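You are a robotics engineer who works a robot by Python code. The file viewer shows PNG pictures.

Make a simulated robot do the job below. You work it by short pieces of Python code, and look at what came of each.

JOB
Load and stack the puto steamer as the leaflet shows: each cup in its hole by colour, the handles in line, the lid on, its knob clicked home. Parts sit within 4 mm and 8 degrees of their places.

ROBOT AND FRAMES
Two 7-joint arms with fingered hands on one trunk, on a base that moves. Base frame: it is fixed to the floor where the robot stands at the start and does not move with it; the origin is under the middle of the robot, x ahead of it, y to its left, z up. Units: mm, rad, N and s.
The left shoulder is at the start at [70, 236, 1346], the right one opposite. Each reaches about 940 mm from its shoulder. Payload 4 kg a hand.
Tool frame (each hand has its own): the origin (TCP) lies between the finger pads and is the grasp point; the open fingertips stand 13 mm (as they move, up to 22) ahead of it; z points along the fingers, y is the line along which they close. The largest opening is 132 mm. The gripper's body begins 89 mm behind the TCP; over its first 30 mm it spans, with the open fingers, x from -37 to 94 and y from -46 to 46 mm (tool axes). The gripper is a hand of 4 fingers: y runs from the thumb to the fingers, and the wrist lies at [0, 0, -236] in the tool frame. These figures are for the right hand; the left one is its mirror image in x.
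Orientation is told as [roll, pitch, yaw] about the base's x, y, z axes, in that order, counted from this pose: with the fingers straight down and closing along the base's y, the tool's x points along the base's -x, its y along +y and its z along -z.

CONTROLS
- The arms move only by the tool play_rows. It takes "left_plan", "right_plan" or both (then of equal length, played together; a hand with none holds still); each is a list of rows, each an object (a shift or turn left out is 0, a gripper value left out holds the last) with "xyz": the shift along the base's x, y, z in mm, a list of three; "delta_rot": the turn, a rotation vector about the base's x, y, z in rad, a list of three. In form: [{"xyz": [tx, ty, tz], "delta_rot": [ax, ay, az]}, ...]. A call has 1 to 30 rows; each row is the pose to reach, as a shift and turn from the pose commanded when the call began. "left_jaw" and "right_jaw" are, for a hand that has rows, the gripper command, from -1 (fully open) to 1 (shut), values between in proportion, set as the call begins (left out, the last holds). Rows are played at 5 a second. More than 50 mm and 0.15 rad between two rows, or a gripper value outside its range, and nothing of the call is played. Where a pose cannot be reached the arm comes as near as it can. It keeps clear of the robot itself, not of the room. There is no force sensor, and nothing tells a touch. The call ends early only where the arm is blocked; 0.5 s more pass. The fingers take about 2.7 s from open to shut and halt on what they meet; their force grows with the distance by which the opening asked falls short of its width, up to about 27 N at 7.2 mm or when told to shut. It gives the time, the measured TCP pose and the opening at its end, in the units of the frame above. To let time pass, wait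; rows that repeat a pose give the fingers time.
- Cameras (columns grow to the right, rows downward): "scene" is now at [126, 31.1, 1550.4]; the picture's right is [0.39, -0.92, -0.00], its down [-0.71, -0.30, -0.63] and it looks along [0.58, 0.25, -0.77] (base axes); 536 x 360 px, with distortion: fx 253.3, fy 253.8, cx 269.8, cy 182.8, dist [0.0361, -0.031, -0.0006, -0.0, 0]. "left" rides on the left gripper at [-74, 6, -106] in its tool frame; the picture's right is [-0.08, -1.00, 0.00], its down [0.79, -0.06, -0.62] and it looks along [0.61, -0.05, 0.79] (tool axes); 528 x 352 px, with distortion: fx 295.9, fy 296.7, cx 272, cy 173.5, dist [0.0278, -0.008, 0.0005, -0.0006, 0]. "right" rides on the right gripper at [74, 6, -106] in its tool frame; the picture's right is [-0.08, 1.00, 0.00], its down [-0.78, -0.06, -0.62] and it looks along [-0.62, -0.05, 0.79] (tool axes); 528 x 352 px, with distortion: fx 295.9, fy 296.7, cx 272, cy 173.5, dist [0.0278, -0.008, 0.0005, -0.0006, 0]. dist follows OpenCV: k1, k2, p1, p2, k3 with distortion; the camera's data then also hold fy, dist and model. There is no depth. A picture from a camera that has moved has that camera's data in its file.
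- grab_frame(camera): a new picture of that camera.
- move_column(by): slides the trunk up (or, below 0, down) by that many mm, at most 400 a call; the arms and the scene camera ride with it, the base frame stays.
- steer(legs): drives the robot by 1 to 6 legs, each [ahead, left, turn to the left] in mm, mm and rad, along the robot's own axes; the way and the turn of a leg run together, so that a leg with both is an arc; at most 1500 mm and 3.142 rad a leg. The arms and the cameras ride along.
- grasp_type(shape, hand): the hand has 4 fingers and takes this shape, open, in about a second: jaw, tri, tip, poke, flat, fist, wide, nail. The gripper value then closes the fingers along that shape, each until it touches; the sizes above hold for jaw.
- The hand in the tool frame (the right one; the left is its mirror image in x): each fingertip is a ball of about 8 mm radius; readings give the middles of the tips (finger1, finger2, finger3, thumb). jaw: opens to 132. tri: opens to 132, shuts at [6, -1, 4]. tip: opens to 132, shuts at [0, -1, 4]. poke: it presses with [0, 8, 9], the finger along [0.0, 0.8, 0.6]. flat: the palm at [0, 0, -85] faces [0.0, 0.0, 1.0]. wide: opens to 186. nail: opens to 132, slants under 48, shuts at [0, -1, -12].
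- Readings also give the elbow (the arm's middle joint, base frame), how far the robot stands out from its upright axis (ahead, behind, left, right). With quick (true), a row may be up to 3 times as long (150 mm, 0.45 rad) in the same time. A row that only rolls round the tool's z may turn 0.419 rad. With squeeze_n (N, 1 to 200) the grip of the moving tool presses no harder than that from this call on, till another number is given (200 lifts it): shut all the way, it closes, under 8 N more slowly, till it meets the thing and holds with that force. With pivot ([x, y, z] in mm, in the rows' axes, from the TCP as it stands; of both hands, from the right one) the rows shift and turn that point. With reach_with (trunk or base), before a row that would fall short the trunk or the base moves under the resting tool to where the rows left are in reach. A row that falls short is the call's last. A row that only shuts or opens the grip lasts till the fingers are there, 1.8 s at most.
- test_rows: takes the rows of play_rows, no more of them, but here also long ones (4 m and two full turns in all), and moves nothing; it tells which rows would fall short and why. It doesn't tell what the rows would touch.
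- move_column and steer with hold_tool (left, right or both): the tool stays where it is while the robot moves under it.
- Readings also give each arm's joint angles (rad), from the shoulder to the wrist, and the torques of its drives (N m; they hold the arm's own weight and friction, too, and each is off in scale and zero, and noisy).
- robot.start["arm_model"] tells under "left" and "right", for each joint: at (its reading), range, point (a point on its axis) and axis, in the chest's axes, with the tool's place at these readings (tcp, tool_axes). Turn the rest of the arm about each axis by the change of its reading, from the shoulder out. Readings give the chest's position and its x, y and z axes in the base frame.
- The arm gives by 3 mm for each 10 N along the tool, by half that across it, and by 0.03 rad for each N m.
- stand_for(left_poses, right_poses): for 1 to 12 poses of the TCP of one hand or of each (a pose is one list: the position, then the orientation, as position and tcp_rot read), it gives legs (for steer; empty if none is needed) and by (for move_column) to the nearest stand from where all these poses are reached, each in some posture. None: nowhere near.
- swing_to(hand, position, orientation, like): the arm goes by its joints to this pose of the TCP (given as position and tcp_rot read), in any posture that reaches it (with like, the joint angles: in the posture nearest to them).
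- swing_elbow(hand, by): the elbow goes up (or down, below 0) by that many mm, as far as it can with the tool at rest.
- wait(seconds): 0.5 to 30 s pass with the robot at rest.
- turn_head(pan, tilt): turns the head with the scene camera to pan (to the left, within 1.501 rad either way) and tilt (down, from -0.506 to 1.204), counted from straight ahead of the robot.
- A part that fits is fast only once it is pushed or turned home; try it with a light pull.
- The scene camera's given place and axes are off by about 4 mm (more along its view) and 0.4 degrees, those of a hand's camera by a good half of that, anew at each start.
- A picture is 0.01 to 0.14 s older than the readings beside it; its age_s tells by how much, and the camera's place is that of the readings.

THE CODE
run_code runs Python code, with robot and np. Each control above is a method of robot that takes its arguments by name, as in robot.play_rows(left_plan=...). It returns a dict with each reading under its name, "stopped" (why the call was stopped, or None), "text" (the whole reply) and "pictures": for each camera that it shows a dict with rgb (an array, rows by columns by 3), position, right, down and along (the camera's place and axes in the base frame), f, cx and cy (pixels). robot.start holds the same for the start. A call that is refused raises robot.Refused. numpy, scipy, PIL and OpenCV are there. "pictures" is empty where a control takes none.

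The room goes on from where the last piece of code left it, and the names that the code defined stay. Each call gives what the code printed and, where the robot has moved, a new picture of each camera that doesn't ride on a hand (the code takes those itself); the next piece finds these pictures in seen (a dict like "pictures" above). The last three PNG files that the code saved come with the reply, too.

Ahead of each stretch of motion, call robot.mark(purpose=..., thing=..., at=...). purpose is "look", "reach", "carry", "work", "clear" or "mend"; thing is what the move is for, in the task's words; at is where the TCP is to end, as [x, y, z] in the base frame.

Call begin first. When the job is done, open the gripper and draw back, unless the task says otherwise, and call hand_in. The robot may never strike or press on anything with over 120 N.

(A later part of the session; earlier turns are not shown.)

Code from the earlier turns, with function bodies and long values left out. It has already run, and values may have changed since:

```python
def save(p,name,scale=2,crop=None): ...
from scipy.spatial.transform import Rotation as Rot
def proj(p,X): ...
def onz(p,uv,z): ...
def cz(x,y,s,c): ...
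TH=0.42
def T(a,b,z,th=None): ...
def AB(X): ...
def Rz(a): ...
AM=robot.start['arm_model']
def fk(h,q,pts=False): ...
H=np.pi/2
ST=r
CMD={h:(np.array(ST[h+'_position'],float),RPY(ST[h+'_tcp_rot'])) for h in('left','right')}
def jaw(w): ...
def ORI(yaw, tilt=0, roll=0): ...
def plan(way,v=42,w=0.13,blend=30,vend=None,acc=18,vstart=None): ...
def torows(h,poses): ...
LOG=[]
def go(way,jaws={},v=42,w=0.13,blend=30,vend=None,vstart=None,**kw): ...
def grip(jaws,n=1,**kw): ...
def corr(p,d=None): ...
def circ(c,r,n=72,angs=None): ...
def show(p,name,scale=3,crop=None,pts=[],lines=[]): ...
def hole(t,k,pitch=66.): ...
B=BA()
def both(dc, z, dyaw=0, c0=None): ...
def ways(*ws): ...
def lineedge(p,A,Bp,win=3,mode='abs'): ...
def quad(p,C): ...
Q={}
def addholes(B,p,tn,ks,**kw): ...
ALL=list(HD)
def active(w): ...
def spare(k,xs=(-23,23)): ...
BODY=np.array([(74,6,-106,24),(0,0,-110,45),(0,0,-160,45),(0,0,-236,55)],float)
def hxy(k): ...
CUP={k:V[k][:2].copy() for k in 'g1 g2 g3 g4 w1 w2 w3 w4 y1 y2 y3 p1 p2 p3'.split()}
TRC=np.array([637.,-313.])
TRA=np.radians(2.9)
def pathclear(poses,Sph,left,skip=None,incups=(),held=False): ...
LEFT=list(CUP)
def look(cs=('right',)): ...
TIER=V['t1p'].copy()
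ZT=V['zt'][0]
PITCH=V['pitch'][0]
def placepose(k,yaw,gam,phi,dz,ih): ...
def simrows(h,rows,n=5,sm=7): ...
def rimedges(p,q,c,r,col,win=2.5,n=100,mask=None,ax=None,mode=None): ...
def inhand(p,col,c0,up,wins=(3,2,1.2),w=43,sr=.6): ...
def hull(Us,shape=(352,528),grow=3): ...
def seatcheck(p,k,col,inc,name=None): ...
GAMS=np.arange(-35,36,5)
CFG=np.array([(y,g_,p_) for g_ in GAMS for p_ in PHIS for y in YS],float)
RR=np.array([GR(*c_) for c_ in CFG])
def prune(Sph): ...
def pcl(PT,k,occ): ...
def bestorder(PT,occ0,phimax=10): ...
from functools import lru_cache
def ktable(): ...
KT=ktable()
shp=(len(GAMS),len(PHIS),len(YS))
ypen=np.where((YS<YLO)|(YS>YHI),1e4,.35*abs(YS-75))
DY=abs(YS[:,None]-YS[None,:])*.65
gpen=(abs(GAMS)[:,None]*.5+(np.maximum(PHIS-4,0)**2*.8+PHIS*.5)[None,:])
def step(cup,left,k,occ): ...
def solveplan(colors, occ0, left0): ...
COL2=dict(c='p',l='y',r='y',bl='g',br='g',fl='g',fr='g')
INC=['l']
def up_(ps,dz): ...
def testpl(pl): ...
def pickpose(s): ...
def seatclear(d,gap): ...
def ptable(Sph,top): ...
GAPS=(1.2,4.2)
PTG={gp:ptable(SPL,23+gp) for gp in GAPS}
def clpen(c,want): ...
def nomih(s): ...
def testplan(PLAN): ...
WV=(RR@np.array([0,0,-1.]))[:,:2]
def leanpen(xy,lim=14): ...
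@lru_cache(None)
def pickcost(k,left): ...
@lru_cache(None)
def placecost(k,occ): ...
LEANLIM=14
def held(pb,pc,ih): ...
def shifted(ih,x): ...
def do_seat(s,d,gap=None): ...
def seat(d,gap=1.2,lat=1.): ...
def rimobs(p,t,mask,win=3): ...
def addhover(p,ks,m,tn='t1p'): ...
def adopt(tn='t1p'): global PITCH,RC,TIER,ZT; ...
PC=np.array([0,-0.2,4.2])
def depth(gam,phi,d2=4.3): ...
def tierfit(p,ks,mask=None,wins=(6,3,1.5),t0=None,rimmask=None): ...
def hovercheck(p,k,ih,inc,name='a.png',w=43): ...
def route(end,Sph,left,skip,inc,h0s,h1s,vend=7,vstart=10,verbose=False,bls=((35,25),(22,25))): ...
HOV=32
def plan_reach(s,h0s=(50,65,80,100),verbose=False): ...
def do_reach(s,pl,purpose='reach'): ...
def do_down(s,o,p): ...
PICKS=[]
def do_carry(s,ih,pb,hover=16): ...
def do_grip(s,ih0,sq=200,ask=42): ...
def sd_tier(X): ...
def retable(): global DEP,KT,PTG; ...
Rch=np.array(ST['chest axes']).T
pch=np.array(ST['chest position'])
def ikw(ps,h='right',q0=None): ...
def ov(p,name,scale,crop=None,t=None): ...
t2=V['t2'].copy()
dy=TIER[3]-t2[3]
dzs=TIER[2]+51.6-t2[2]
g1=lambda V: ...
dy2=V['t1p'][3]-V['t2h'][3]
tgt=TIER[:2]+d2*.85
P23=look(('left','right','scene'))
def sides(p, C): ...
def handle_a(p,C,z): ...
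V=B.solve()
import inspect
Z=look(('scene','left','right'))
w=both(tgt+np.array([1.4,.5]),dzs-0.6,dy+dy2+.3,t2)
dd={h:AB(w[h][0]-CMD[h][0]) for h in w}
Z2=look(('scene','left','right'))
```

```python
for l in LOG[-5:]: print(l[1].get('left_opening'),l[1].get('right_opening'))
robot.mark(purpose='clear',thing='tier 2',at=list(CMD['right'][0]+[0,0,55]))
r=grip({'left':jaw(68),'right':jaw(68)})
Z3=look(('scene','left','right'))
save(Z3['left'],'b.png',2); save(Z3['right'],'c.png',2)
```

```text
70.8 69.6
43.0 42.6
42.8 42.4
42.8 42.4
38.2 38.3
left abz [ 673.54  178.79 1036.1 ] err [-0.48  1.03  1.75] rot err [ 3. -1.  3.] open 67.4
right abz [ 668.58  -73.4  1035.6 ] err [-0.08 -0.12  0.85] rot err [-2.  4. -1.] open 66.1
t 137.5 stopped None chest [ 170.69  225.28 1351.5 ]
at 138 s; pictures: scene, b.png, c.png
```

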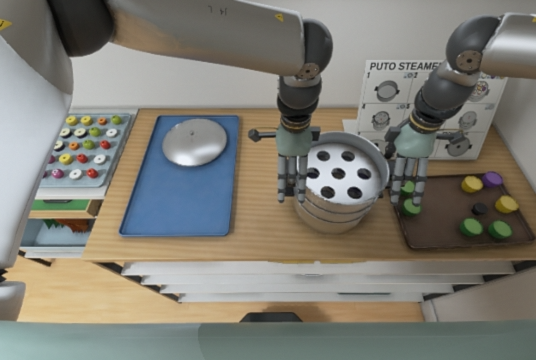

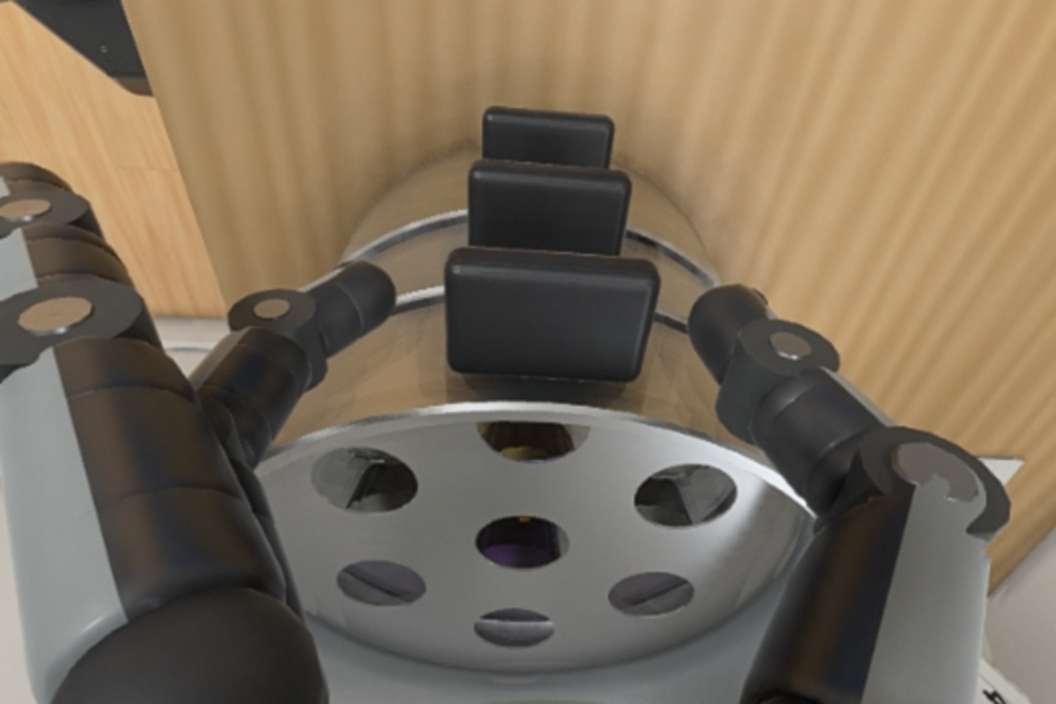

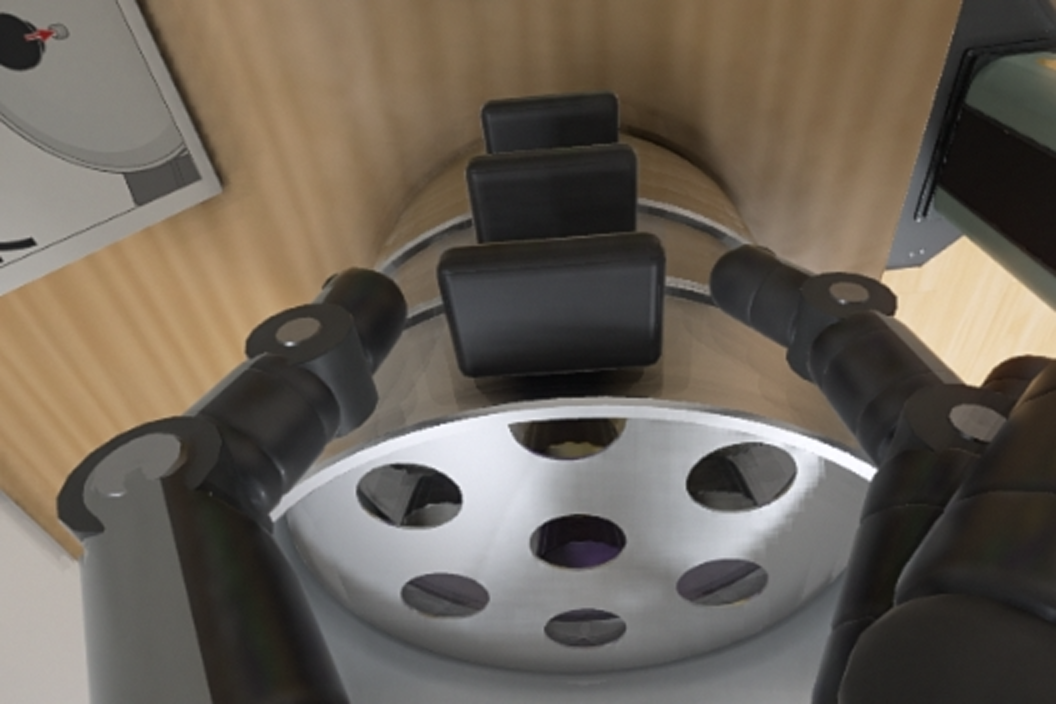

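```python
B.var('t2q',V['t2p']+[1.4,.5,0,.3])
for c_ in('left','right','scene'):
    p=Z3[c_]; ks=[k for k in ALL if not (c_=='left' and k=='l') and not (c_=='right' and k=='r')]
    o=addholes(B,p,'t2q',ks); print(c_,{k:len(e) for k,e in o.items()})
V=B.solve(); B.out(['pot','t1p','t2p','t2q','pitch','hr','rimh','rimr','rimo','potyaw','left','right','scene','zt'])
for c_,n in(('left','a.png'),('right','b.png')):
    q=corr(Z3[c_]); t=V['t2q']
    show(Z3[c_],n,3,(100,30,450,352),lines=[proj(q,circ(hole(t,k,PITCH),18.16)) for k in ALL]+[proj(q,circ(T(t[0],t[1],t[2]+39.3),r_)) for r_ in(106.85,110.35)]+[proj(q,circ(T(V['t1p'][0],V['t1p'][1],V['t1p'][2]+39.3),110.35))])
```

```text
left {'c': 28, 'r': 31, 'bl': 37, 'br': 32, 'fl': 31, 'fr': 33}
right {'c': 26, 'l': 27, 'bl': 35, 'br': 36, 'fl': 33, 'fr': 38}
scene {'c': 40, 'l': 32, 'r': 40, 'bl': 40, 'br': 40, 'fl': 38, 'fr': 40}
pot [671.35  52.36 944.9 ] +- [0.47 0.39 0.9 ]
t1p [671.12  52.75 957.8   -1.32] +- [0.35 0.34 0.77 0.07]
t2p [ 669.62   52.03 1009.34   -1.43] +- [0.6  0.57 0.91 0.1 ]
t2q [ 671.71   52.53 1009.63   -1.14] +- [0.6  0.57 0.91 0.1 ]
pitch [65.81] +- [0.1]
hr [18.16] +- [0.03]
rimh [39.32] +- [0.2]
rimr [109.3] +- [0.21]
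rimo [111.98] +- [0.23]
potyaw [-1.26] +- [0.1]
left [ 0.45 -1.65 -4.71  3.18 -1.29  1.36] +- [0.47 0.63 0.67 0.79 1.09 1.01]
right [-2.34  1.24  1.71  6.29  1.24 -2.72] +- [0.39 0.5  0.64 0.7  1.   0.9 ]
scene [ 1.04 -3.66 -1.22 -1.56  2.34 -5.01] +- [1.07 1.36 0.94 1.87 1.42 1.07]
zt [898.32] +- [0.8]
at 138 s; pictures: a.png, b.png
```

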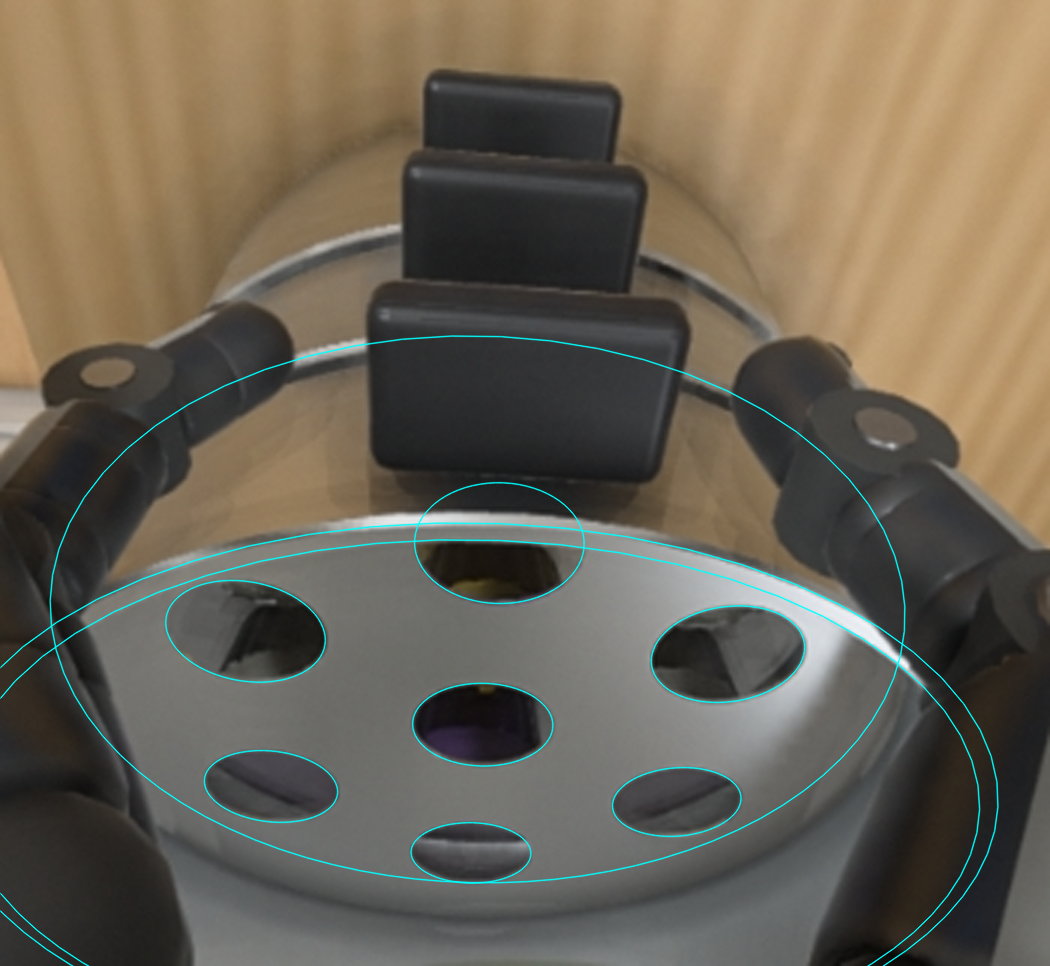

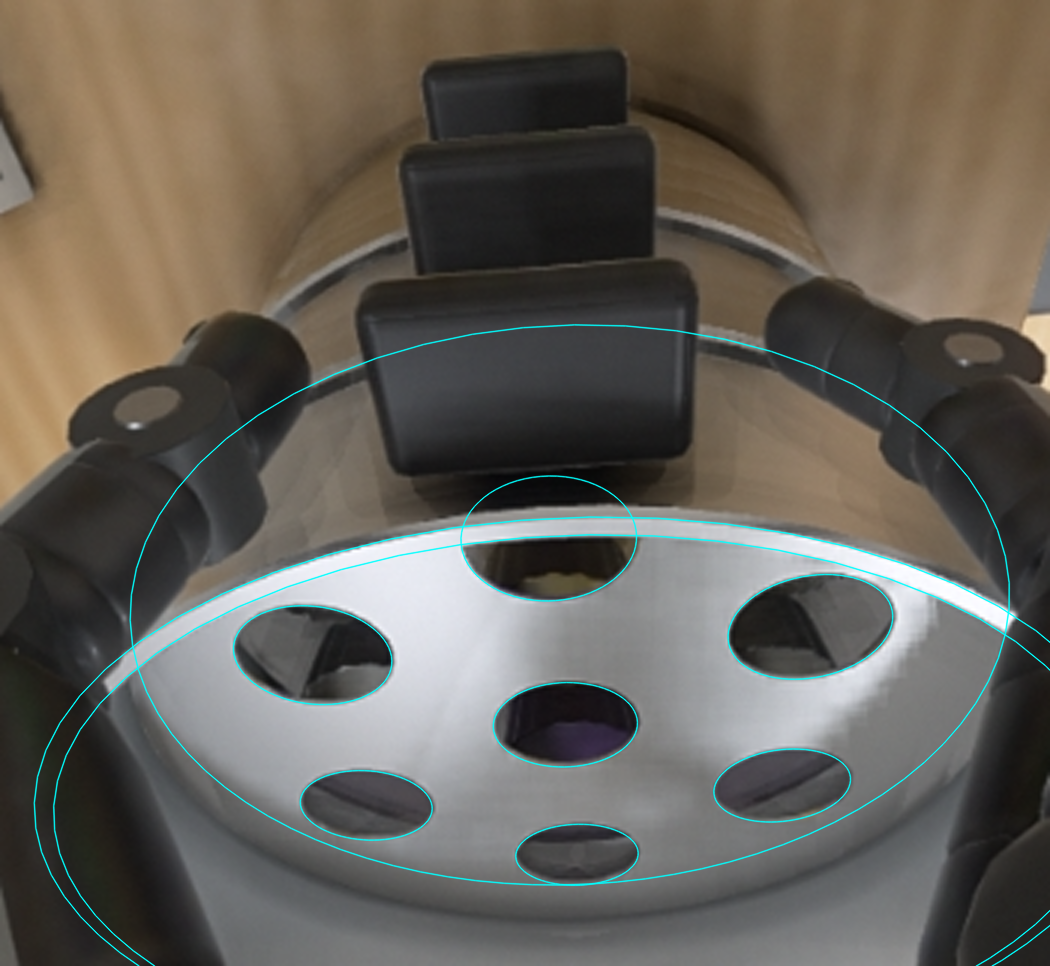

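```python
def sd_tier(X):
    rr=np.hypot(X[...,0],X[...,1]); dr=abs(rr-108.5)-2.0; dz=X[...,2]-39.3
    d=np.where((dr>0)&(dz>0),np.hypot(dr,dz),np.maximum(dr,dz))
    d=np.minimum(d,np.where(rr<109,X[...,2],99))
    q=np.stack([abs(X[...,0])-23,abs(abs(X[...,1])-124)-15,X[...,2]-26.5],-1)
    return np.minimum(d,np.linalg.norm(np.maximum(q,0),axis=-1)+np.minimum(q.max(-1),0))
CUP0={k:v.copy() for k,v in CUP.items()}
adopt('t2q'); print({k:(CUP[k]-CUP0[k]).round(1) for k in LEFT})
INC1=list(INC); INC=[]; retable()
import time; t0=time.time()
c_,PLAN=solveplan(COL2,INC,LEFT); print(c_,time.time()-t0)
for s in PLAN: print(s)
testplan(PLAN)
```

```text
{'g1': array([0.2, 0. ]), 'g2': array([0.2, 0.1]), 'g3': array([0.1, 0. ]), 'g4': array([0.1, 0. ]), 'y2': array([ 0.2, -0. ]), 'y3': array([ 0.1, -0. ]), 'p3': array([0., 0.])}
808.676793787519 1.3575928211212158
{'cup': 'g2', 'hole': 'br', 'gam': -30, 'phi': 2, 'ypick': 125, 'yplace': 120, 'gap': 1.2, 'clpick': 12.3, 'clplace': 5.2}
{'cup': 'y2', 'hole': 'r', 'gam': -25, 'phi': 0, 'ypick': 55, 'yplace': 55, 'gap': 1.2, 'clpick': 11.5, 'clplace': 3.9}
{'cup': 'p3', 'hole': 'c', 'gam': -5, 'phi': 10, 'ypick': 175, 'yplace': 160, 'gap': 4.2, 'clpick': 7.3, 'clplace': 3.5}
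{'cup': 'g1', 'hole': 'bl', 'gam': 30, 'phi': 2, 'ypick': 60, 'yplace': 60, 'gap': 1.2, 'clpick': 9.1, 'clplace': 5.2}
{'cup': 'g3', 'hole': 'fr', 'gam': -15, 'phi': 0, 'ypick': 5, 'yplace': -5, 'gap': 4.2, 'clpick': 7.0, 'clplace': 3.1}
{'cup': 'g4', 'hole': 'fl', 'gam': -35, 'phi': 8, 'ypick': 40, 'yplace': -50, 'gap': 1.2, 'clpick': 10.8, 'clplace': 4.4}
{'cup': 'y3', 'hole': 'l', 'gam': -20, 'phi': 10, 'ypick': 90, 'yplace': 90, 'gap': 4.2, 'clpick': 10.0, 'clplace': 2.0}
g2 br right hand would fall short: row 5, 6 (row 5: the arm would meet the other arm; short by 77.0 mm and 0.035 rad; the last pose is in reach with the trunk moved by -200.0 mm; with reach_with the robot looks for a place from which the rows are in reach)
right 
y2 r right hand would fall short: row 5, 6 (row 5: the arm would meet the other arm; short by 26.0 mm and 0.0 rad; the last pose is in reach with the trunk moved by 100.0 mm; with reach_with the robot looks for a place from which the rows are in reach)
right 
p3 c right hand would fall short: row 5, 6 (row 5: the arm would meet the other arm; short by 6.0 mm and 0.0 rad; the last pose is in reach with the trunk moved by -150.0 mm; with reach_with the robot looks for a place from which the rows are in reach)
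right 
g1 bl every row is in reach
right 
g3 fr every row is in reach
right 
g4 fl right hand would fall short: row 2, 3, 4, 5 (row 2: joint 3, 5 at its end (1 is at the shoulder); short by 130.0 mm and 0.401 rad; another posture of the arm reaches the last pose; with reach_with the robot looks for a place from which the rows are in reach)
right 
y3 l right hand would fall short: row 5, 6 (row 5: the arm would meet the other arm; short by 150.0 mm and 0.0 rad; no clear posture reaches the last pose from here; it does with the base 0.0 mm ahead and 100.0 to the left and the trunk moved by -150.0; it does with the tool turned by [0.209, 0.436, -0.192] rad about the base axes; with reach_with the robot looks for a place from which the rows are in reach)
right
at 138 s; pictures: scene
```

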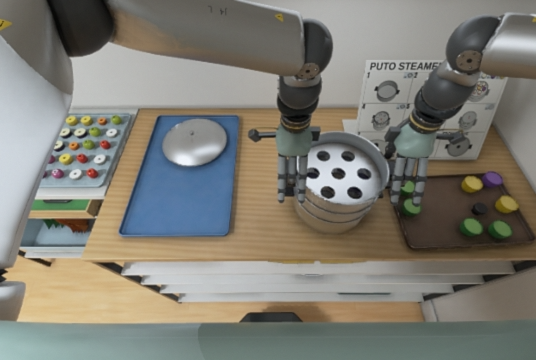

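```python
LPARK=(T(672,350,1140),ORI(H))
def tstep(s,quiet=False):
    pk=pickpose(s); pp=placepose(s['hole'],s['yplace'],s['gam'],s['phi'],0,nomih(s))
    rows=[up_(CMD['right'],55),up_(pk,170),pk,up_(pk,170),up_(pp,80),pp]
    a=dict(right_plan=torows('right',rows))
    if np.linalg.norm(CMD['left'][0]-LPARK[0])>20: a['left_plan']=torows('left',[up_(CMD['left'],55)]+[LPARK]*5)
    r=robot.test_rows(**a); t=r['text'].split('fingertips')[0]
    if not quiet: print(s['cup'],s['hole'],t[:600].replace('with reach_with the robot looks for a place from which the rows are in reach',''))
    return 'short' not in t
for s in PLAN: tstep(s)
print([ (j['range']) for j in robot.start['arm_model']['right']['joints']] if 'joints' in robot.start['arm_model']['right'] else robot.start['arm_model']['right'])
print(ST['right_joint angles'],ST['left_joint angles'])
for s,p,l in PICKS: print(s)
```

```text
g2 br every row is in reach
left 
y2 r every row is in reach
left 
p3 c right hand would fall short: row 2, 4 (row 2: joint 3, 7 at its end (1 is at the shoulder); short by 6.0 mm and 0.017 rad; the last pose is in reach with the trunk moved by -150.0 mm; )
left 
g1 bl every row is in reach
left 
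g3 fr right hand would fall short: row 2, 4, 5 (row 2: joint 3, 5 at its end (1 is at the shoulder); short by 57.0 mm and 0.314 rad; another posture of the arm reaches the last pose; )
left 
g4 fl right hand would fall short: row 2, 3, 4, 5, 6 (row 2: joint 3, 5 at its end (1 is at the shoulder); short by 154.0 mm and 0.489 rad; another posture of the arm reaches the last pose; )
left 
y3 l every row is in reach
left 
{'at': [2.07694, 0.66689, -1.80153, 2.06891, -1.46049, 0.38589, 1.37794], 'range': [[-1.15192, 2.96706], [-0.40143, 2.56563], [-2.56563, 2.56563], [0.03491, 2.51327], [-1.46608, 1.46608], [-2.00713, 2.00713], [-3.00197, 3.00197]], 'point': [[65.7, -162.8, 0.4], [65.7, -236.0, 0.4], [137.2, -300.5, 40.3], [324.0, -426.9, 136.4], [417.4, -161.4, 120.2], [446.8, -167.0, 47.7], [447.1, -167.0, -7.3]], 'axis': [[0.0, -1.0, -0.0004], [0.4876, 0.0003, -0.8731], [0.6861, -0.6186, 0.3829], [-0.3511, 0.1794, 0.919], [0.9071, -0.178, 0.3814], [0.1919, 0.9814, 0.0014], [0.0055, 0.0004, -1.0]], 'slides': [False, False, False, False, False, False, False], 'tcp': [448.1, -166.9, -188.6], 'tool_axes': [[-1.0, 0.0002, -0.0055], [0.0002, 1.0, 0.0004], [0.0055, 0.0004, -1.0]]}
[2.035, 0.866, -2.222, 1.908, -1.204, 0.185, -0.56] [1.868, -0.003, -1.972, 1.532, -1.178, 0.307, -0.063]
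{'cup': 'p1', 'hole': 'r', 'gam': -25, 'phi': 0, 'ypick': 55, 'yplace': 55, 'gap': 1.2, 'clpick': 15.4, 'clplace': 4.5}
{'cup': 'w3', 'hole': 'fr', 'gam': -25, 'phi': 6, 'ypick': 50, 'yplace': 5, 'gap': 3.5, 'clpick': 7.8, 'clplace': 2.5}
{'cup': 'w2', 'hole': 'fl', 'gam': -20, 'phi': 10, 'ypick': 140, 'yplace': 150, 'gap': 4.2, 'clpick': 7.2, 'clplace': 2.0}
at 138 s; pictures: scene
```

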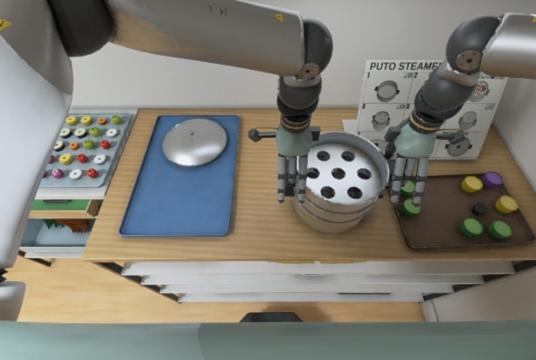

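```python
pch=np.array(ST['chest position'] if 'chest position' in ST else pch); 
print([k for k in ST.keys()]); print(pch, AB(pch))
t0=time.time()
for s in PLAN:
    pk=pickpose(s); pp=placepose(s['hole'],s['yplace'],s['gam'],s['phi'],0,nomih(s))
    print(s['cup'],s['hole'],[ (ikw(x)[1], ikw(x)[0][[2,4,6]].round(2).tolist()) for x in (pk,up_(pk,170),up_(pp,80),pp)])
print(time.time()-t0)
print(WV.shape, WV[:2], shp)
```

```text
['stopped', 'text', 'clock', 'left_position', 'left_tcp_rot', 'left_opening', 'left_shape', 'left_fingertips', 'left_joint angles', 'left_joint torques', 'left_elbow', 'right_position', 'right_tcp_rot', 'right_opening', 'right_shape', 'right_fingertips', 'right_joint angles', 'right_joint torques', 'right_elbow', "left joints allow a turn about the tool's z of", "right joints allow a turn about the tool's z of", 'trunk travel left (down, up)', 'robot x, y, heading', 'stands out', 'chest position', 'chest axes', 'head pan, tilt', 'pictures']
[  64.   275.3 1351.5] [ 170.69  225.28 1351.5 ]
g2 br [(np.float64(0.0), [-2.52, -1.09, -0.95]), (np.float64(0.0), [-2.4, -1.42, -0.93]), (np.float64(0.0), [-2.21, -1.44, -0.69]), (np.float64(0.0), [-2.26, -1.37, -0.63])]
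y2 r [(np.float64(0.0), [-2.56, -1.17, -0.79]), (np.float64(0.0), [-2.56, -1.45, -0.9]), (np.float64(0.0), [-2.34, -1.46, 0.07]), (np.float64(0.0), [-2.26, -1.46, 0.12])]
p3 c [(np.float64(0.0), [-2.56, -0.74, -2.83]), (np.float64(10.4), [-2.56, -1.13, -2.99]), (np.float64(0.0), [-2.17, -1.27, -1.4]), (np.float64(0.0), [-2.23, -1.18, -1.37])]
g1 bl [(np.float64(0.0), [-2.23, -0.55, -0.65]), (np.float64(0.0), [-2.19, -1.02, -0.64]), (np.float64(0.0), [-1.95, -0.87, 0.08]), (np.float64(0.0), [-2.01, -0.75, -0.01])]
g3 fr [(np.float64(0.0), [-2.33, -1.22, 0.16]), (np.float64(27.0), [-2.56, -1.46, 0.16]), (np.float64(0.0), [-1.97, -1.45, 1.23]), (np.float64(0.0), [-2.0, -1.35, 1.24])]
g4 fl [(np.float64(0.0), [-2.56, -1.36, -0.59]), (np.float64(79.1), [-2.56, -1.46, -0.56]), (np.float64(0.0), [-1.76, -1.14, 2.04]), (np.float64(0.0), [-1.79, -1.05, 1.95])]
y3 l [(np.float64(0.0), [-2.56, -1.02, -1.35]), (np.float64(0.0), [-2.56, -1.39, -1.51]), (np.float64(0.0), [-2.2, -1.46, -0.32]), (np.float64(0.0), [-2.15, -1.46, -0.29])]
6.202019929885864
(6480, 2) [[-0.57 -0.  ]
 [-0.57 -0.05]] (15, 6, 72)
at 138 s; pictures: none, as the robot has not moved
```

```python
def rotb(ax,a):
    K=np.array([[0,-ax[2],ax[1]],[ax[2],0,-ax[0]],[-ax[1],ax[0],0]]); return np.eye(3)+np.sin(a)[:,None,None]*K+(1-np.cos(a))[:,None,None]*(K@K)
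def fkb(h,Q):
    m=AM[h]; n=len(Q); R=np.tile(np.eye(3),(n,1,1)); t=np.zeros((n,3)); Ax=[];Pt=[]
    for j in range(7):
        ax=np.array(m['axis'][j]); ax=ax/np.linalg.norm(ax); p=np.array(m['point'][j]); Ax.append(R@ax); Pt.append(R@p+t)
        Rj=rotb(ax,Q[:,j]-m['at'][j]); t=t+np.einsum('nij,nj->ni',R,p-Rj@p); R=R@Rj
    return R@np.array(m['tcp'])+t,R,np.stack(Ax,1),np.stack(Pt,1)
q=np.array(ST['right_joint angles']); p_,R_=fk('right',q); pb_,Rb_,_,_=fkb('right',q[None]); print(p_,pb_); TA={h:fk(h,np.array(AM[h]['at']))[1] for h in AM}; print(R_-Rb_[0]@TA['right'])
def ikb(h,Pw,Rw,q0,it=40,marg=.03,pc=None):
    pc=pch if pc is None else pc
    P=(Pw-pc)@Rch; Rt=Rch.T@Rw; lo,hi=np.array(AM[h]['range']).T; lo=lo+marg; hi=hi-marg; Q=np.clip(np.tile(q0,(len(P),1)) if np.ndim(q0)==1 else q0.copy(),lo,hi)
    for i in range(it):
        p,R,Ax,Pt=fkb(h,Q); e=np.c_[P-p,300*Rot.from_matrix(Rt@(R@TA[h]).transpose(0,2,1)).as_rotvec()]
        J=np.concatenate([np.cross(Ax,p[:,None]-Pt),300*Ax],2).transpose(0,2,1)
        sol=lambda J:np.einsum('nji,nj->ni',J,np.linalg.solve(J@J.transpose(0,2,1)+300*np.eye(6),e[...,None])[...,0])
        dq=sol(J); blk=((Q<=lo+1e-9)&(dq<0))|((Q>=hi-1e-9)&(dq>0)); dq=sol(J*~blk[:,None,:]); blk|=((Q<=lo+1e-9)&(dq<0))|((Q>=hi-1e-9)&(dq>0)); dq=sol(J*~blk[:,None,:])
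        dq*=np.minimum(1,.35/(abs(dq).max(1)+1e-9))[:,None]; Q=np.clip(Q+dq,lo,hi)
    return Q,np.linalg.norm(e,axis=1)
t0=time.time()
ok_y=np.broadcast_to(ypen<1e3,shp).ravel(); IDX=np.where(ok_y)[0]; print(len(IDX))
def reachtab(c,hs,yawoff=0):
    Rw=Rz(TH+np.radians(yawoff))@RR[IDX]; out=np.zeros(len(CFG)); Q=np.tile(np.array(ST['right_joint angles']),(len(IDX),1)); Q[:,6]=np.clip(-.56-np.radians(CFG[IDX,0]-90),-2.9,2.9)
    for k,h_ in enumerate(hs):
        Pw=T(c[0],c[1],c[2]+h_)-Rw@PC; Q,e=ikb('right',Pw,Rw,Q,it=18 if k==0 else 10); out[IDX]=np.maximum(out[IDX],e)
    return out
RK={k:reachtab(np.r_[CUP[k],ZT-5],(0,110)) for k in LEFT}; print(time.time()-t0)
RH={k:reachtab(np.r_[TIER[:2]+hxy(k),TIER[2]+19],(0,70),TIER[3]) for k in ALL}; print(time.time()-t0)
print({k:(v[IDX]<1).mean().round(2) for k,v in {**RK,**RH}.items()})
```

```text
[ 492.45 -302.45 -312.14] [[ 492.45 -302.45 -312.14]]
[[-0.  0.  0.]
 [ 0.  0.  0.]
 [-0.  0.  0.]]
4140
12.342739820480347
23.727132558822632
{'g1': np.float64(0.88), 'g2': np.float64(0.96), 'g3': np.float64(0.8), 'g4': np.float64(0.72), 'y2': np.float64(0.59), 'y3': np.float64(0.57), 'p3': np.float64(0.33), 'c': np.float64(0.98), 'l': np.float64(0.98), 'r': np.float64(0.96), 'bl': np.float64(0.91), 'br': np.float64(0.9), 'fl': np.float64(0.97), 'fr': np.float64(0.94)}
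at 138 s; pictures: none, as the robot has not moved
```

```python
@lru_cache(None)
def pickcost(k,left):
    cl=np.min([KT[k]['wall']]+[KT[k][o] for o in left if o in KT[k]],0)
    c=clpen(cl,6.5)+np.maximum(KT[k]['reach']-660,0)*8+leanpen(CUP[k],10)*.2+np.where(RK[k]>1,1e4,0)
    c=c.reshape(shp)+ypen; M=c[...,:,None]+DY; return M.min(2),M.argmin(2),cl.reshape(shp)
@lru_cache(None)
def placecost(k,occ):
    cs=[];cls=[]
    for gp in GAPS:
        cl=pcl(PTG[gp],k,occ); cs.append(clpen(cl,5.)+(gp-1)*10); cls.append(cl)
    cs=np.array(cs); i=cs.argmin(0); return (cs.min(0)+leanpen(TIER[:2]+hxy(k),LEANLIM)*.3+np.where(RH[k]>1,1e4,0)).reshape(shp)+ypen,i.reshape(shp),np.array(cls)[i,np.arange(len(i))].reshape(shp)
c_,PLAN=solveplan(COL2,INC,LEFT); print(c_)
for s in PLAN: print(s)
def tstep(s,quiet=False,h0=110,h1=70):
    pk=pickpose(s); pp=placepose(s['hole'],s['yplace'],s['gam'],s['phi'],0,nomih(s))
    rows=[up_(CMD['right'],55),up_(pk,h0),pk,up_(pk,h0),up_(pp,h1),pp]
    a=dict(right_plan=torows('right',rows))
    if np.linalg.norm(CMD['left'][0]-LPARK[0])>20: a['left_plan']=torows('left',[up_(CMD['left'],55)]+[LPARK]*5)
    r=robot.test_rows(**a); t=r['text'].split('fingertips')[0]
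    if not quiet: print(s['cup'],s['hole'],t[:600].replace('with reach_with the robot looks for a place from which the rows are in reach','').split('\n')[0])
    return 'short' not in t
for s in PLAN: tstep(s)
```

```text
885.2912424545057
{'cup': 'g4', 'hole': 'br', 'gam': -30, 'phi': 2, 'ypick': 120, 'yplace': 120, 'gap': 1.2, 'clpick': 6.9, 'clplace': 5.2}
{'cup': 'y2', 'hole': 'r', 'gam': -30, 'phi': 2, 'ypick': 65, 'yplace': 60, 'gap': 1.2, 'clpick': 8.9, 'clplace': 5.2}
{'cup': 'g2', 'hole': 'fr', 'gam': -15, 'phi': 0, 'ypick': 25, 'yplace': -5, 'gap': 4.2, 'clpick': 7.5, 'clplace': 3.1}
{'cup': 'p3', 'hole': 'c', 'gam': -5, 'phi': 10, 'ypick': 170, 'yplace': 160, 'gap': 4.2, 'clpick': 4.6, 'clplace': 3.5}
{'cup': 'g1', 'hole': 'bl', 'gam': 30, 'phi': 2, 'ypick': 60, 'yplace': 60, 'gap': 1.2, 'clpick': 9.1, 'clplace': 5.2}
{'cup': 'y3', 'hole': 'l', 'gam': 30, 'phi': 4, 'ypick': 20, 'yplace': 115, 'gap': 4.2, 'clpick': 6.9, 'clplace': 4.2}
{'cup': 'g3', 'hole': 'fl', 'gam': -20, 'phi': 10, 'ypick': 150, 'yplace': 150, 'gap': 4.2, 'clpick': 10.0, 'clplace': 2.0}
g4 br every row is in reach
y2 r every row is in reach
g2 fr every row is in reach
p3 c every row is in reach
g1 bl every row is in reach
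y3 l every row is in reach
g3 fl every row is in reach
at 138 s; pictures: scene
```

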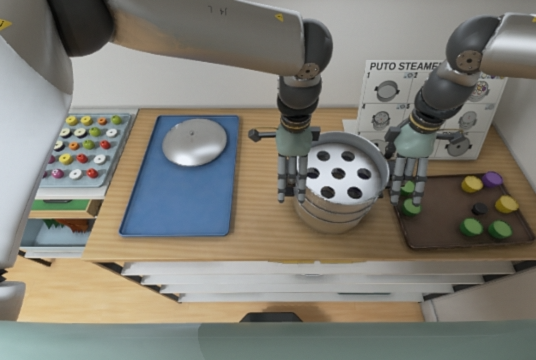

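```python
gpen0=gpen.copy()
gpen=gpen0+np.maximum(GAMS-5,0)[:,None]*8
c_,PLAN=solveplan(COL2,INC,LEFT); print(c_)
for s in PLAN: print(s)
for s in PLAN: tstep(s)
print(TRC,TRA)
```

```text
978.7368596262593
{'cup': 'g1', 'hole': 'bl', 'gam': -25, 'phi': 0, 'ypick': 175, 'yplace': 175, 'gap': 1.2, 'clpick': 13.0, 'clplace': 3.9}
{'cup': 'g4', 'hole': 'br', 'gam': -30, 'phi': 2, 'ypick': 120, 'yplace': 120, 'gap': 1.2, 'clpick': 6.9, 'clplace': 5.2}
{'cup': 'y2', 'hole': 'r', 'gam': -30, 'phi': 2, 'ypick': 65, 'yplace': 60, 'gap': 1.2, 'clpick': 8.9, 'clplace': 5.2}
{'cup': 'p3', 'hole': 'c', 'gam': -5, 'phi': 10, 'ypick': 170, 'yplace': 160, 'gap': 4.2, 'clpick': 4.6, 'clplace': 3.5}
{'cup': 'g2', 'hole': 'fr', 'gam': -15, 'phi': 0, 'ypick': 25, 'yplace': -5, 'gap': 4.2, 'clpick': 7.5, 'clplace': 3.1}
{'cup': 'g3', 'hole': 'fl', 'gam': -35, 'phi': 8, 'ypick': 125, 'yplace': -50, 'gap': 1.2, 'clpick': 13.1, 'clplace': 4.4}
{'cup': 'y3', 'hole': 'l', 'gam': -20, 'phi': 10, 'ypick': 90, 'yplace': 90, 'gap': 4.2, 'clpick': 10.0, 'clplace': 2.0}
g1 bl every row is in reach
g4 br every row is in reach
y2 r every row is in reach
p3 c every row is in reach
g2 fr every row is in reach
g3 fl every row is in reach
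y3 l every row is in reach
[ 637. -313.] 0.05061454830783556
at 138 s; pictures: scene
```

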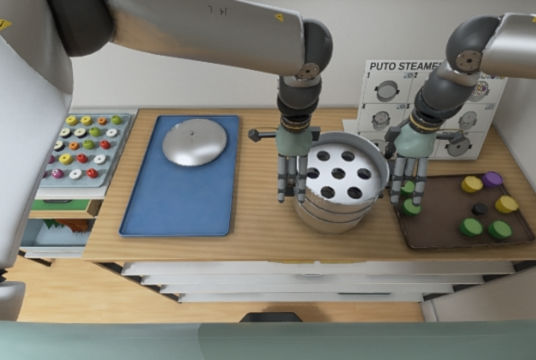

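```python
CARRYH=(70,100,130,160,190)
def plan_reach(s,h0s=(50,65,80,100),verbose=False,test_=True):
    Sph=np.vstack([active(57.5),spare(102),BODY])
    print('clear on the way down',pathclear([up_(pickpose(s),z) for z in range(0,HOV,4)],np.vstack([Sph,spare(90)]),LEFT,s['cup'],INC).min().round(1))
    pl=route(up_(pickpose(s),HOV),Sph,LEFT,None,INC,h0s,(20,40,70,100,130,160),vend=12,verbose=verbose)
    if test_: assert testpl(pl)
    return pl
s=PLAN[0]; pl=plan_reach(s,h0s=(45,60,80),verbose=True,test_=False)
n=len(pl['right']); pL=plan({'left':[up_(CMD['left'],55),LPARK]},vstart=10,blend=30)['left']; print(n,len(pL))
pl['left']=(pL+[pL[-1]]*n)[:max(n,len(pL))]; pl['right']=(pl['right']+[pl['right'][-1]]*30)[:len(pl['left'])]
print(np.array([AB(x[0]) for x in pl['right']]).round()); print(testpl(pl))
```

```text
clear on the way down 12.7
route 18 rows (45, 70, (35, 25)) clear start 5.3 end 8.0
[ 5.  5.  5.  5.  5.  5.  5.  5.  6.  7.  9. 11. 13. 15. 17. 18. 18. 18. 18. 18. 19. 21. 22. 22. 21. 20. 20. 19. 19. 19. 19. 19. 20. 20. 20. 19. 18. 18. 18.
 18. 19. 19. 19. 19. 19. 18. 18. 18. 18. 20. 21. 23. 24. 25. 26. 26. 26. 27. 27. 27. 25. 23. 23. 22. 22. 22.]
18 9
[[ 669.  -73. 1044.]
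 [ 669.  -74. 1062.]
 [ 671.  -82. 1069.]
 [ 673.  -88. 1068.]
 [ 675.  -95. 1064.]
 [ 678. -103. 1058.]
 [ 681. -112. 1051.]
 [ 684. -122. 1045.]
 [ 686. -131. 1038.]
 [ 689. -140. 1032.]
 [ 692. -149. 1025.]
 [ 695. -158. 1019.]
 [ 698. -167. 1012.]
 [ 700. -174. 1005.]
 [ 702. -181.  991.]
 [ 703. -183.  960.]
 [ 703. -183.  939.]
 [ 703. -183.  930.]]
True
at 138 s; pictures: scene
```

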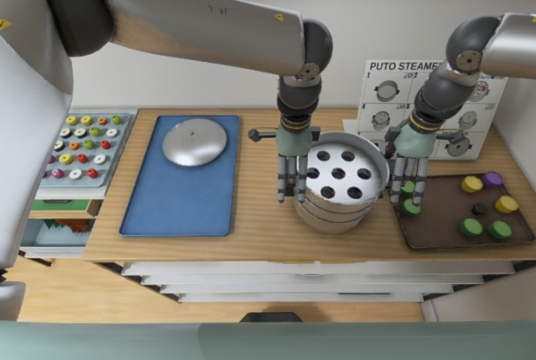

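```python
o,ph=do_reach(s,pl)
PL0=look(('left',))['left']; ov(PL0,'c.png',2)
```

```text
right abz [ 701.73 -183.59  929.4 ] err [-0.92 -0.71 -1.03] rot err [ 2.  1. -2.] open 57.1
left abz [ 671.76  349.89 1140.8 ] err [-0.24 -0.11  0.8 ] rot err [-6.  3.  2.] open 67.5
t 141.5 stopped None chest [ 170.64  225.41 1348.2 ]
cup seen - expected [-0.7  -0.83] free z -0.5 n 100 0.57
at 142 s; pictures: scene, a.png, c.png
```

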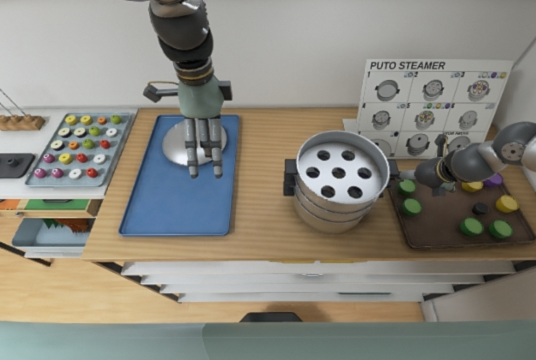

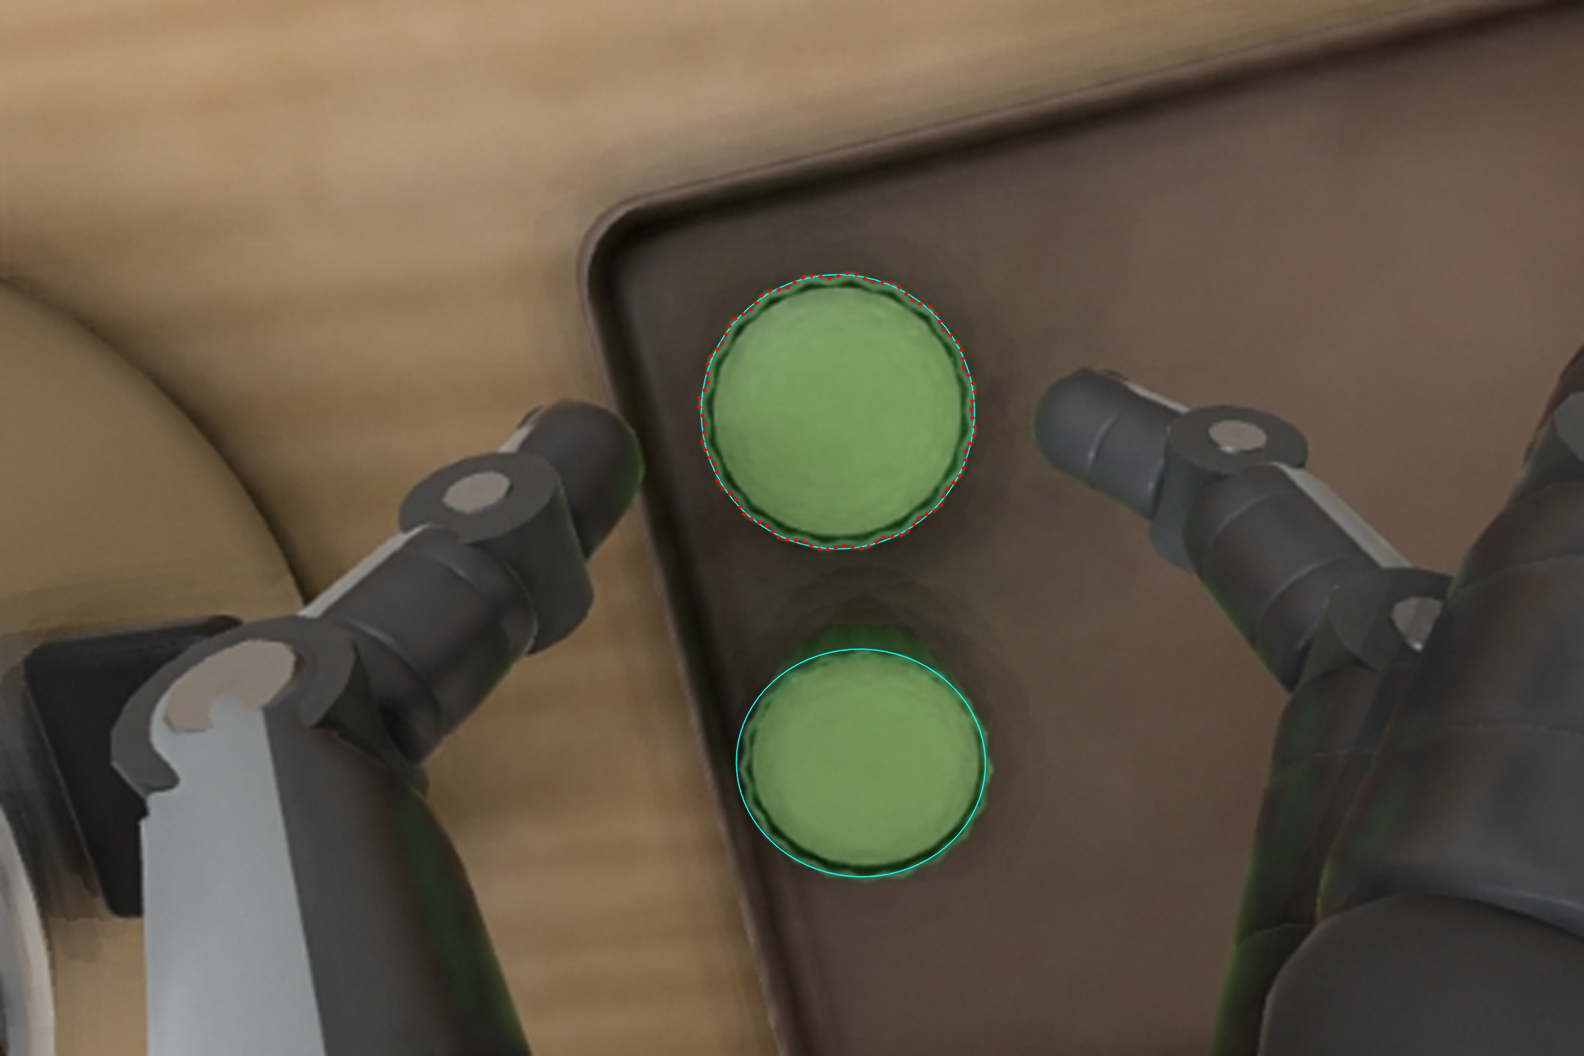

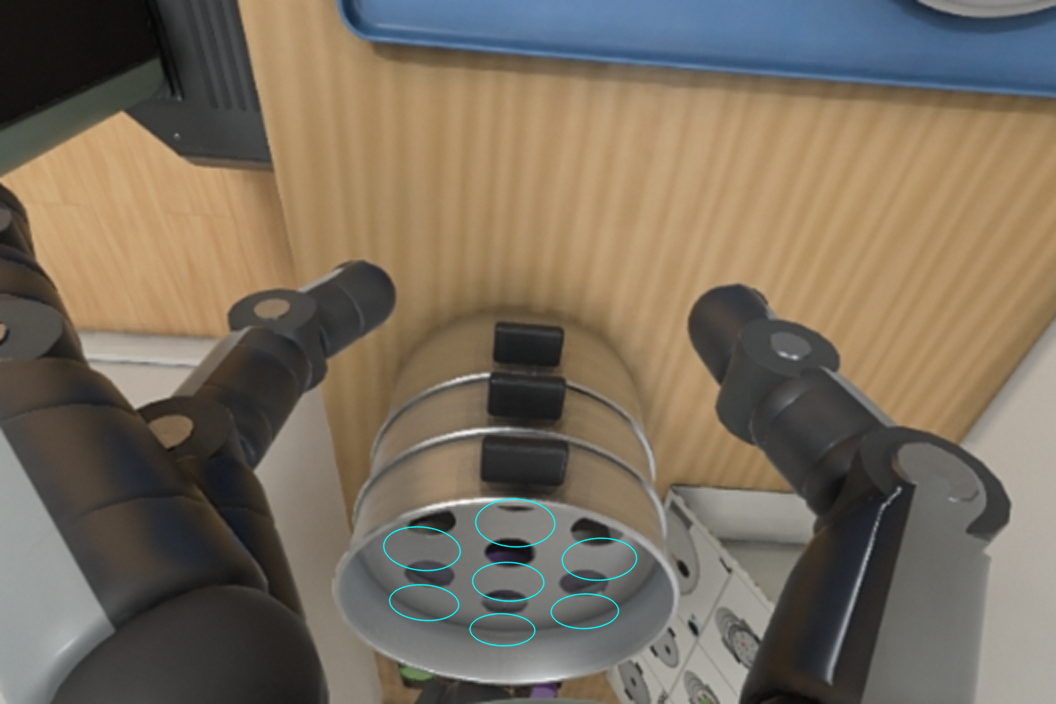

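```python
ih0,pa=do_down(s,o,ph); ih,pb=do_grip(s,ih0)
d,ih2,LASTP=do_carry(s,ih,pb)
```

```text
right abz [ 701.76 -182.29  897.5 ] err [-0.59  1.37 -1.07] rot err [ 1. -2. -5.] open 57.1
t 142.7 stopped None chest [ 170.91  225.51 1348.2 ]
cup vs pinch: across -0.6 along 0.0 up -0.2 n 160 [ 0.01 -0.1 ]
right abz [ 701.68 -182.48  897.5 ] err [-0.68  1.19 -1.07] rot err [ 1. -2. -5.] open 43.2
t 144.2 stopped None chest [ 170.87  225.42 1348.2 ]
gripped [ 2.02 -0.3   0.95] vs nominal [ 0.58 -0.1  -0.17] tilt [-0.18 -0.56] spare [22.8, 91.9, -3.9] [-22.6, 93.5, -4.9]
route 18 rows (190, 72, (45, 28)) clear start 0.4 end 7.8
right abz [ 727.16   84.76 1050.4 ] err [-0.26  0.49  0.76] rot err [-1.  1. -1.] open 43.9
t 148.3 stopped None chest [ 171.35  226.74 1351.  ]
image shift px [ 0.15 -1.27  0.01 -0.   -0.08  0.01] match 0.91
spare [23.2, 89.8, -2.4] [-22.6, 91.6, -3.5]
tier seen dt [-0.28  1.2   1.04 -0.14] res 0.22 {'c': 60, 'l': 72, 'br': 46, 'fl': 72, 'fr': 27, 'rim': 64} | hole-foot [-0.22 -0.02 -8.13] tilt [0.77 0.12]
clear at seat (grip, open, spare 78..102) [7.9, 4.3, 2.3, 5.0, 9.5, 7.5, 6.5]
at 148 s; pictures: scene, a.png
```

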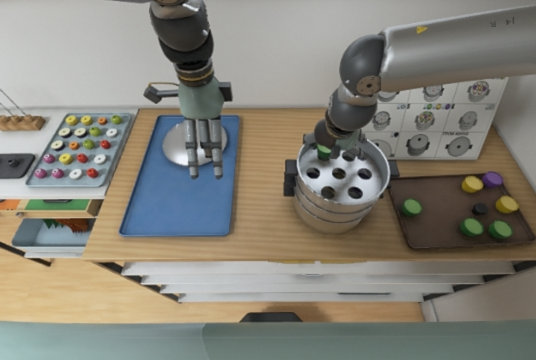

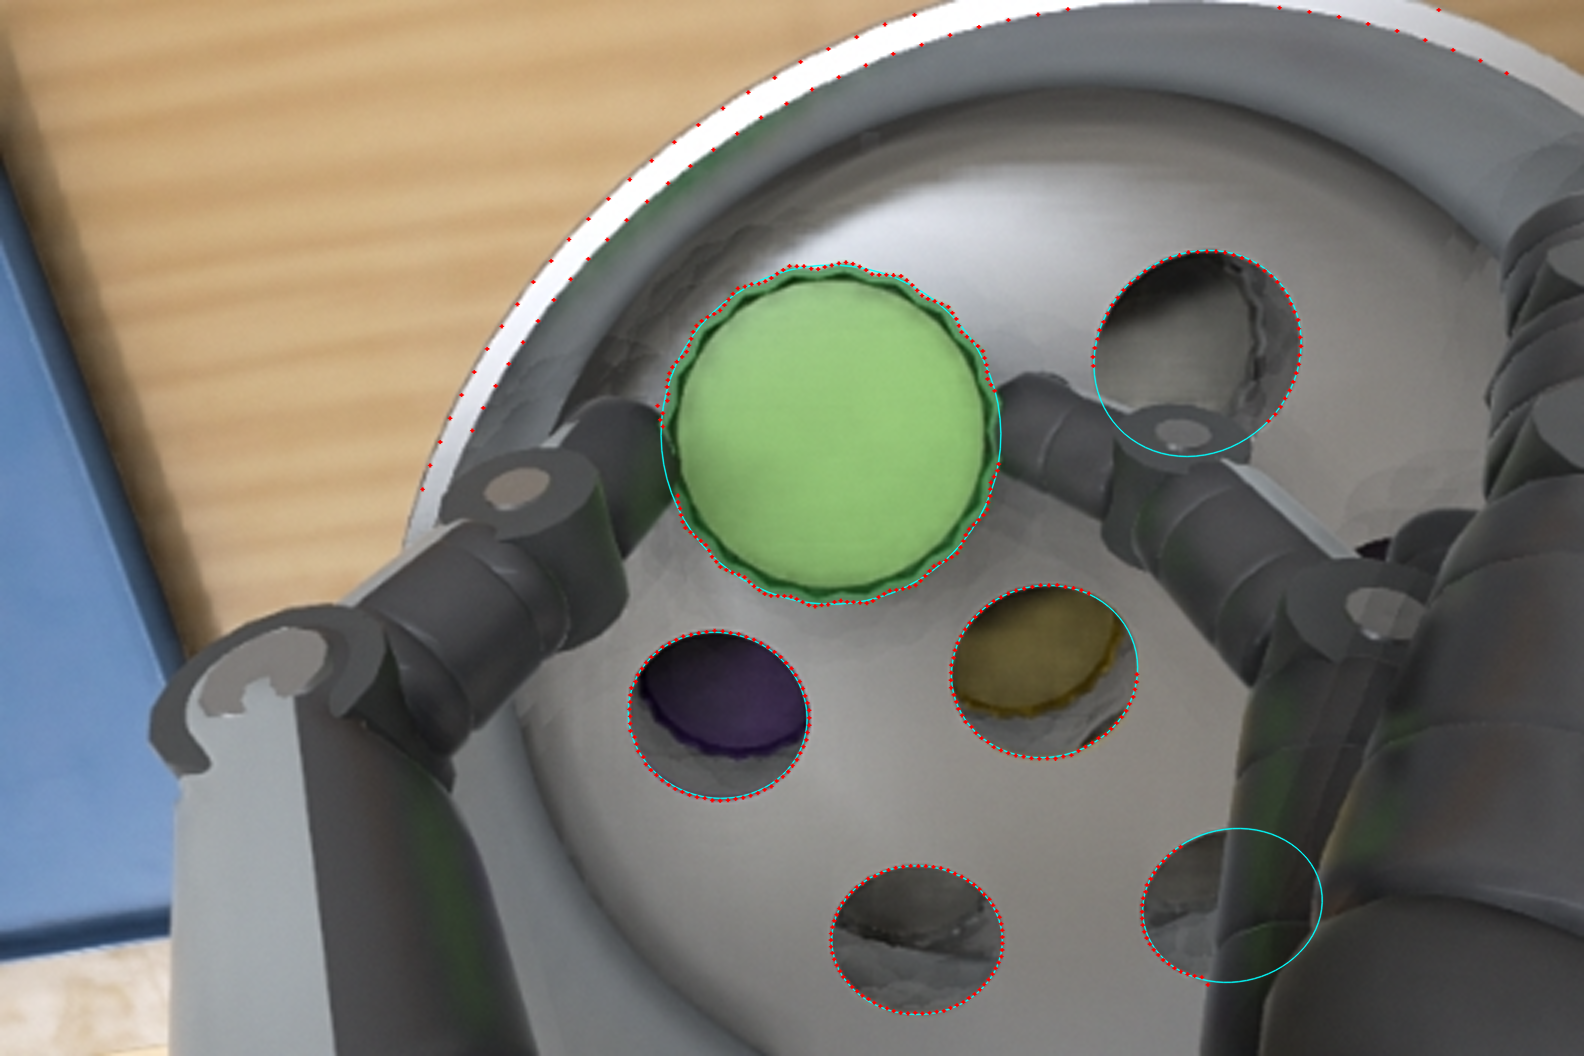

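```python
Pn=do_seat(s,d)
ov(Pn['left'],'c.png',4,(150,215,380,352))
c_,PLAN=solveplan(COL2,INC,LEFT); print(c_)
for s_ in PLAN: print(s_)
```

```text
right abz [ 726.76   84.61 1035.8 ] err [-0.1  -0.65  1.05] rot err [-1.  1. -2.] open 42.4
t 150.2 stopped None chest [ 171.3   226.87 1351.  ]
[22.1, 91.6, -4.3] [-22.6, 91.6, -3.5]
right abz [ 726.54   84.6  1033.3 ] err [-0.32 -0.66 -1.45] rot err [-1.  1. -2.] open 52.2
t 151.7 stopped None chest [ 171.2   226.91 1351.  ]
880.889924557759
{'cup': 'g4', 'hole': 'br', 'gam': -30, 'phi': 2, 'ypick': 120, 'yplace': 120, 'gap': 1.2, 'clpick': 6.9, 'clplace': 5.2}
{'cup': 'y2', 'hole': 'r', 'gam': -30, 'phi': 2, 'ypick': 65, 'yplace': 60, 'gap': 1.2, 'clpick': 8.9, 'clplace': 5.2}
{'cup': 'p3', 'hole': 'c', 'gam': -5, 'phi': 10, 'ypick': 170, 'yplace': 160, 'gap': 4.2, 'clpick': 4.6, 'clplace': 3.5}
{'cup': 'g2', 'hole': 'fr', 'gam': -15, 'phi': 0, 'ypick': 25, 'yplace': -5, 'gap': 4.2, 'clpick': 7.5, 'clplace': 3.1}
{'cup': 'g3', 'hole': 'fl', 'gam': -35, 'phi': 8, 'ypick': 125, 'yplace': -50, 'gap': 1.2, 'clpick': 13.1, 'clplace': 4.4}
{'cup': 'y3', 'hole': 'l', 'gam': -20, 'phi': 10, 'ypick': 90, 'yplace': 90, 'gap': 4.2, 'clpick': 10.0, 'clplace': 2.0}
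at 152 s; pictures: scene, b.png, c.png
```

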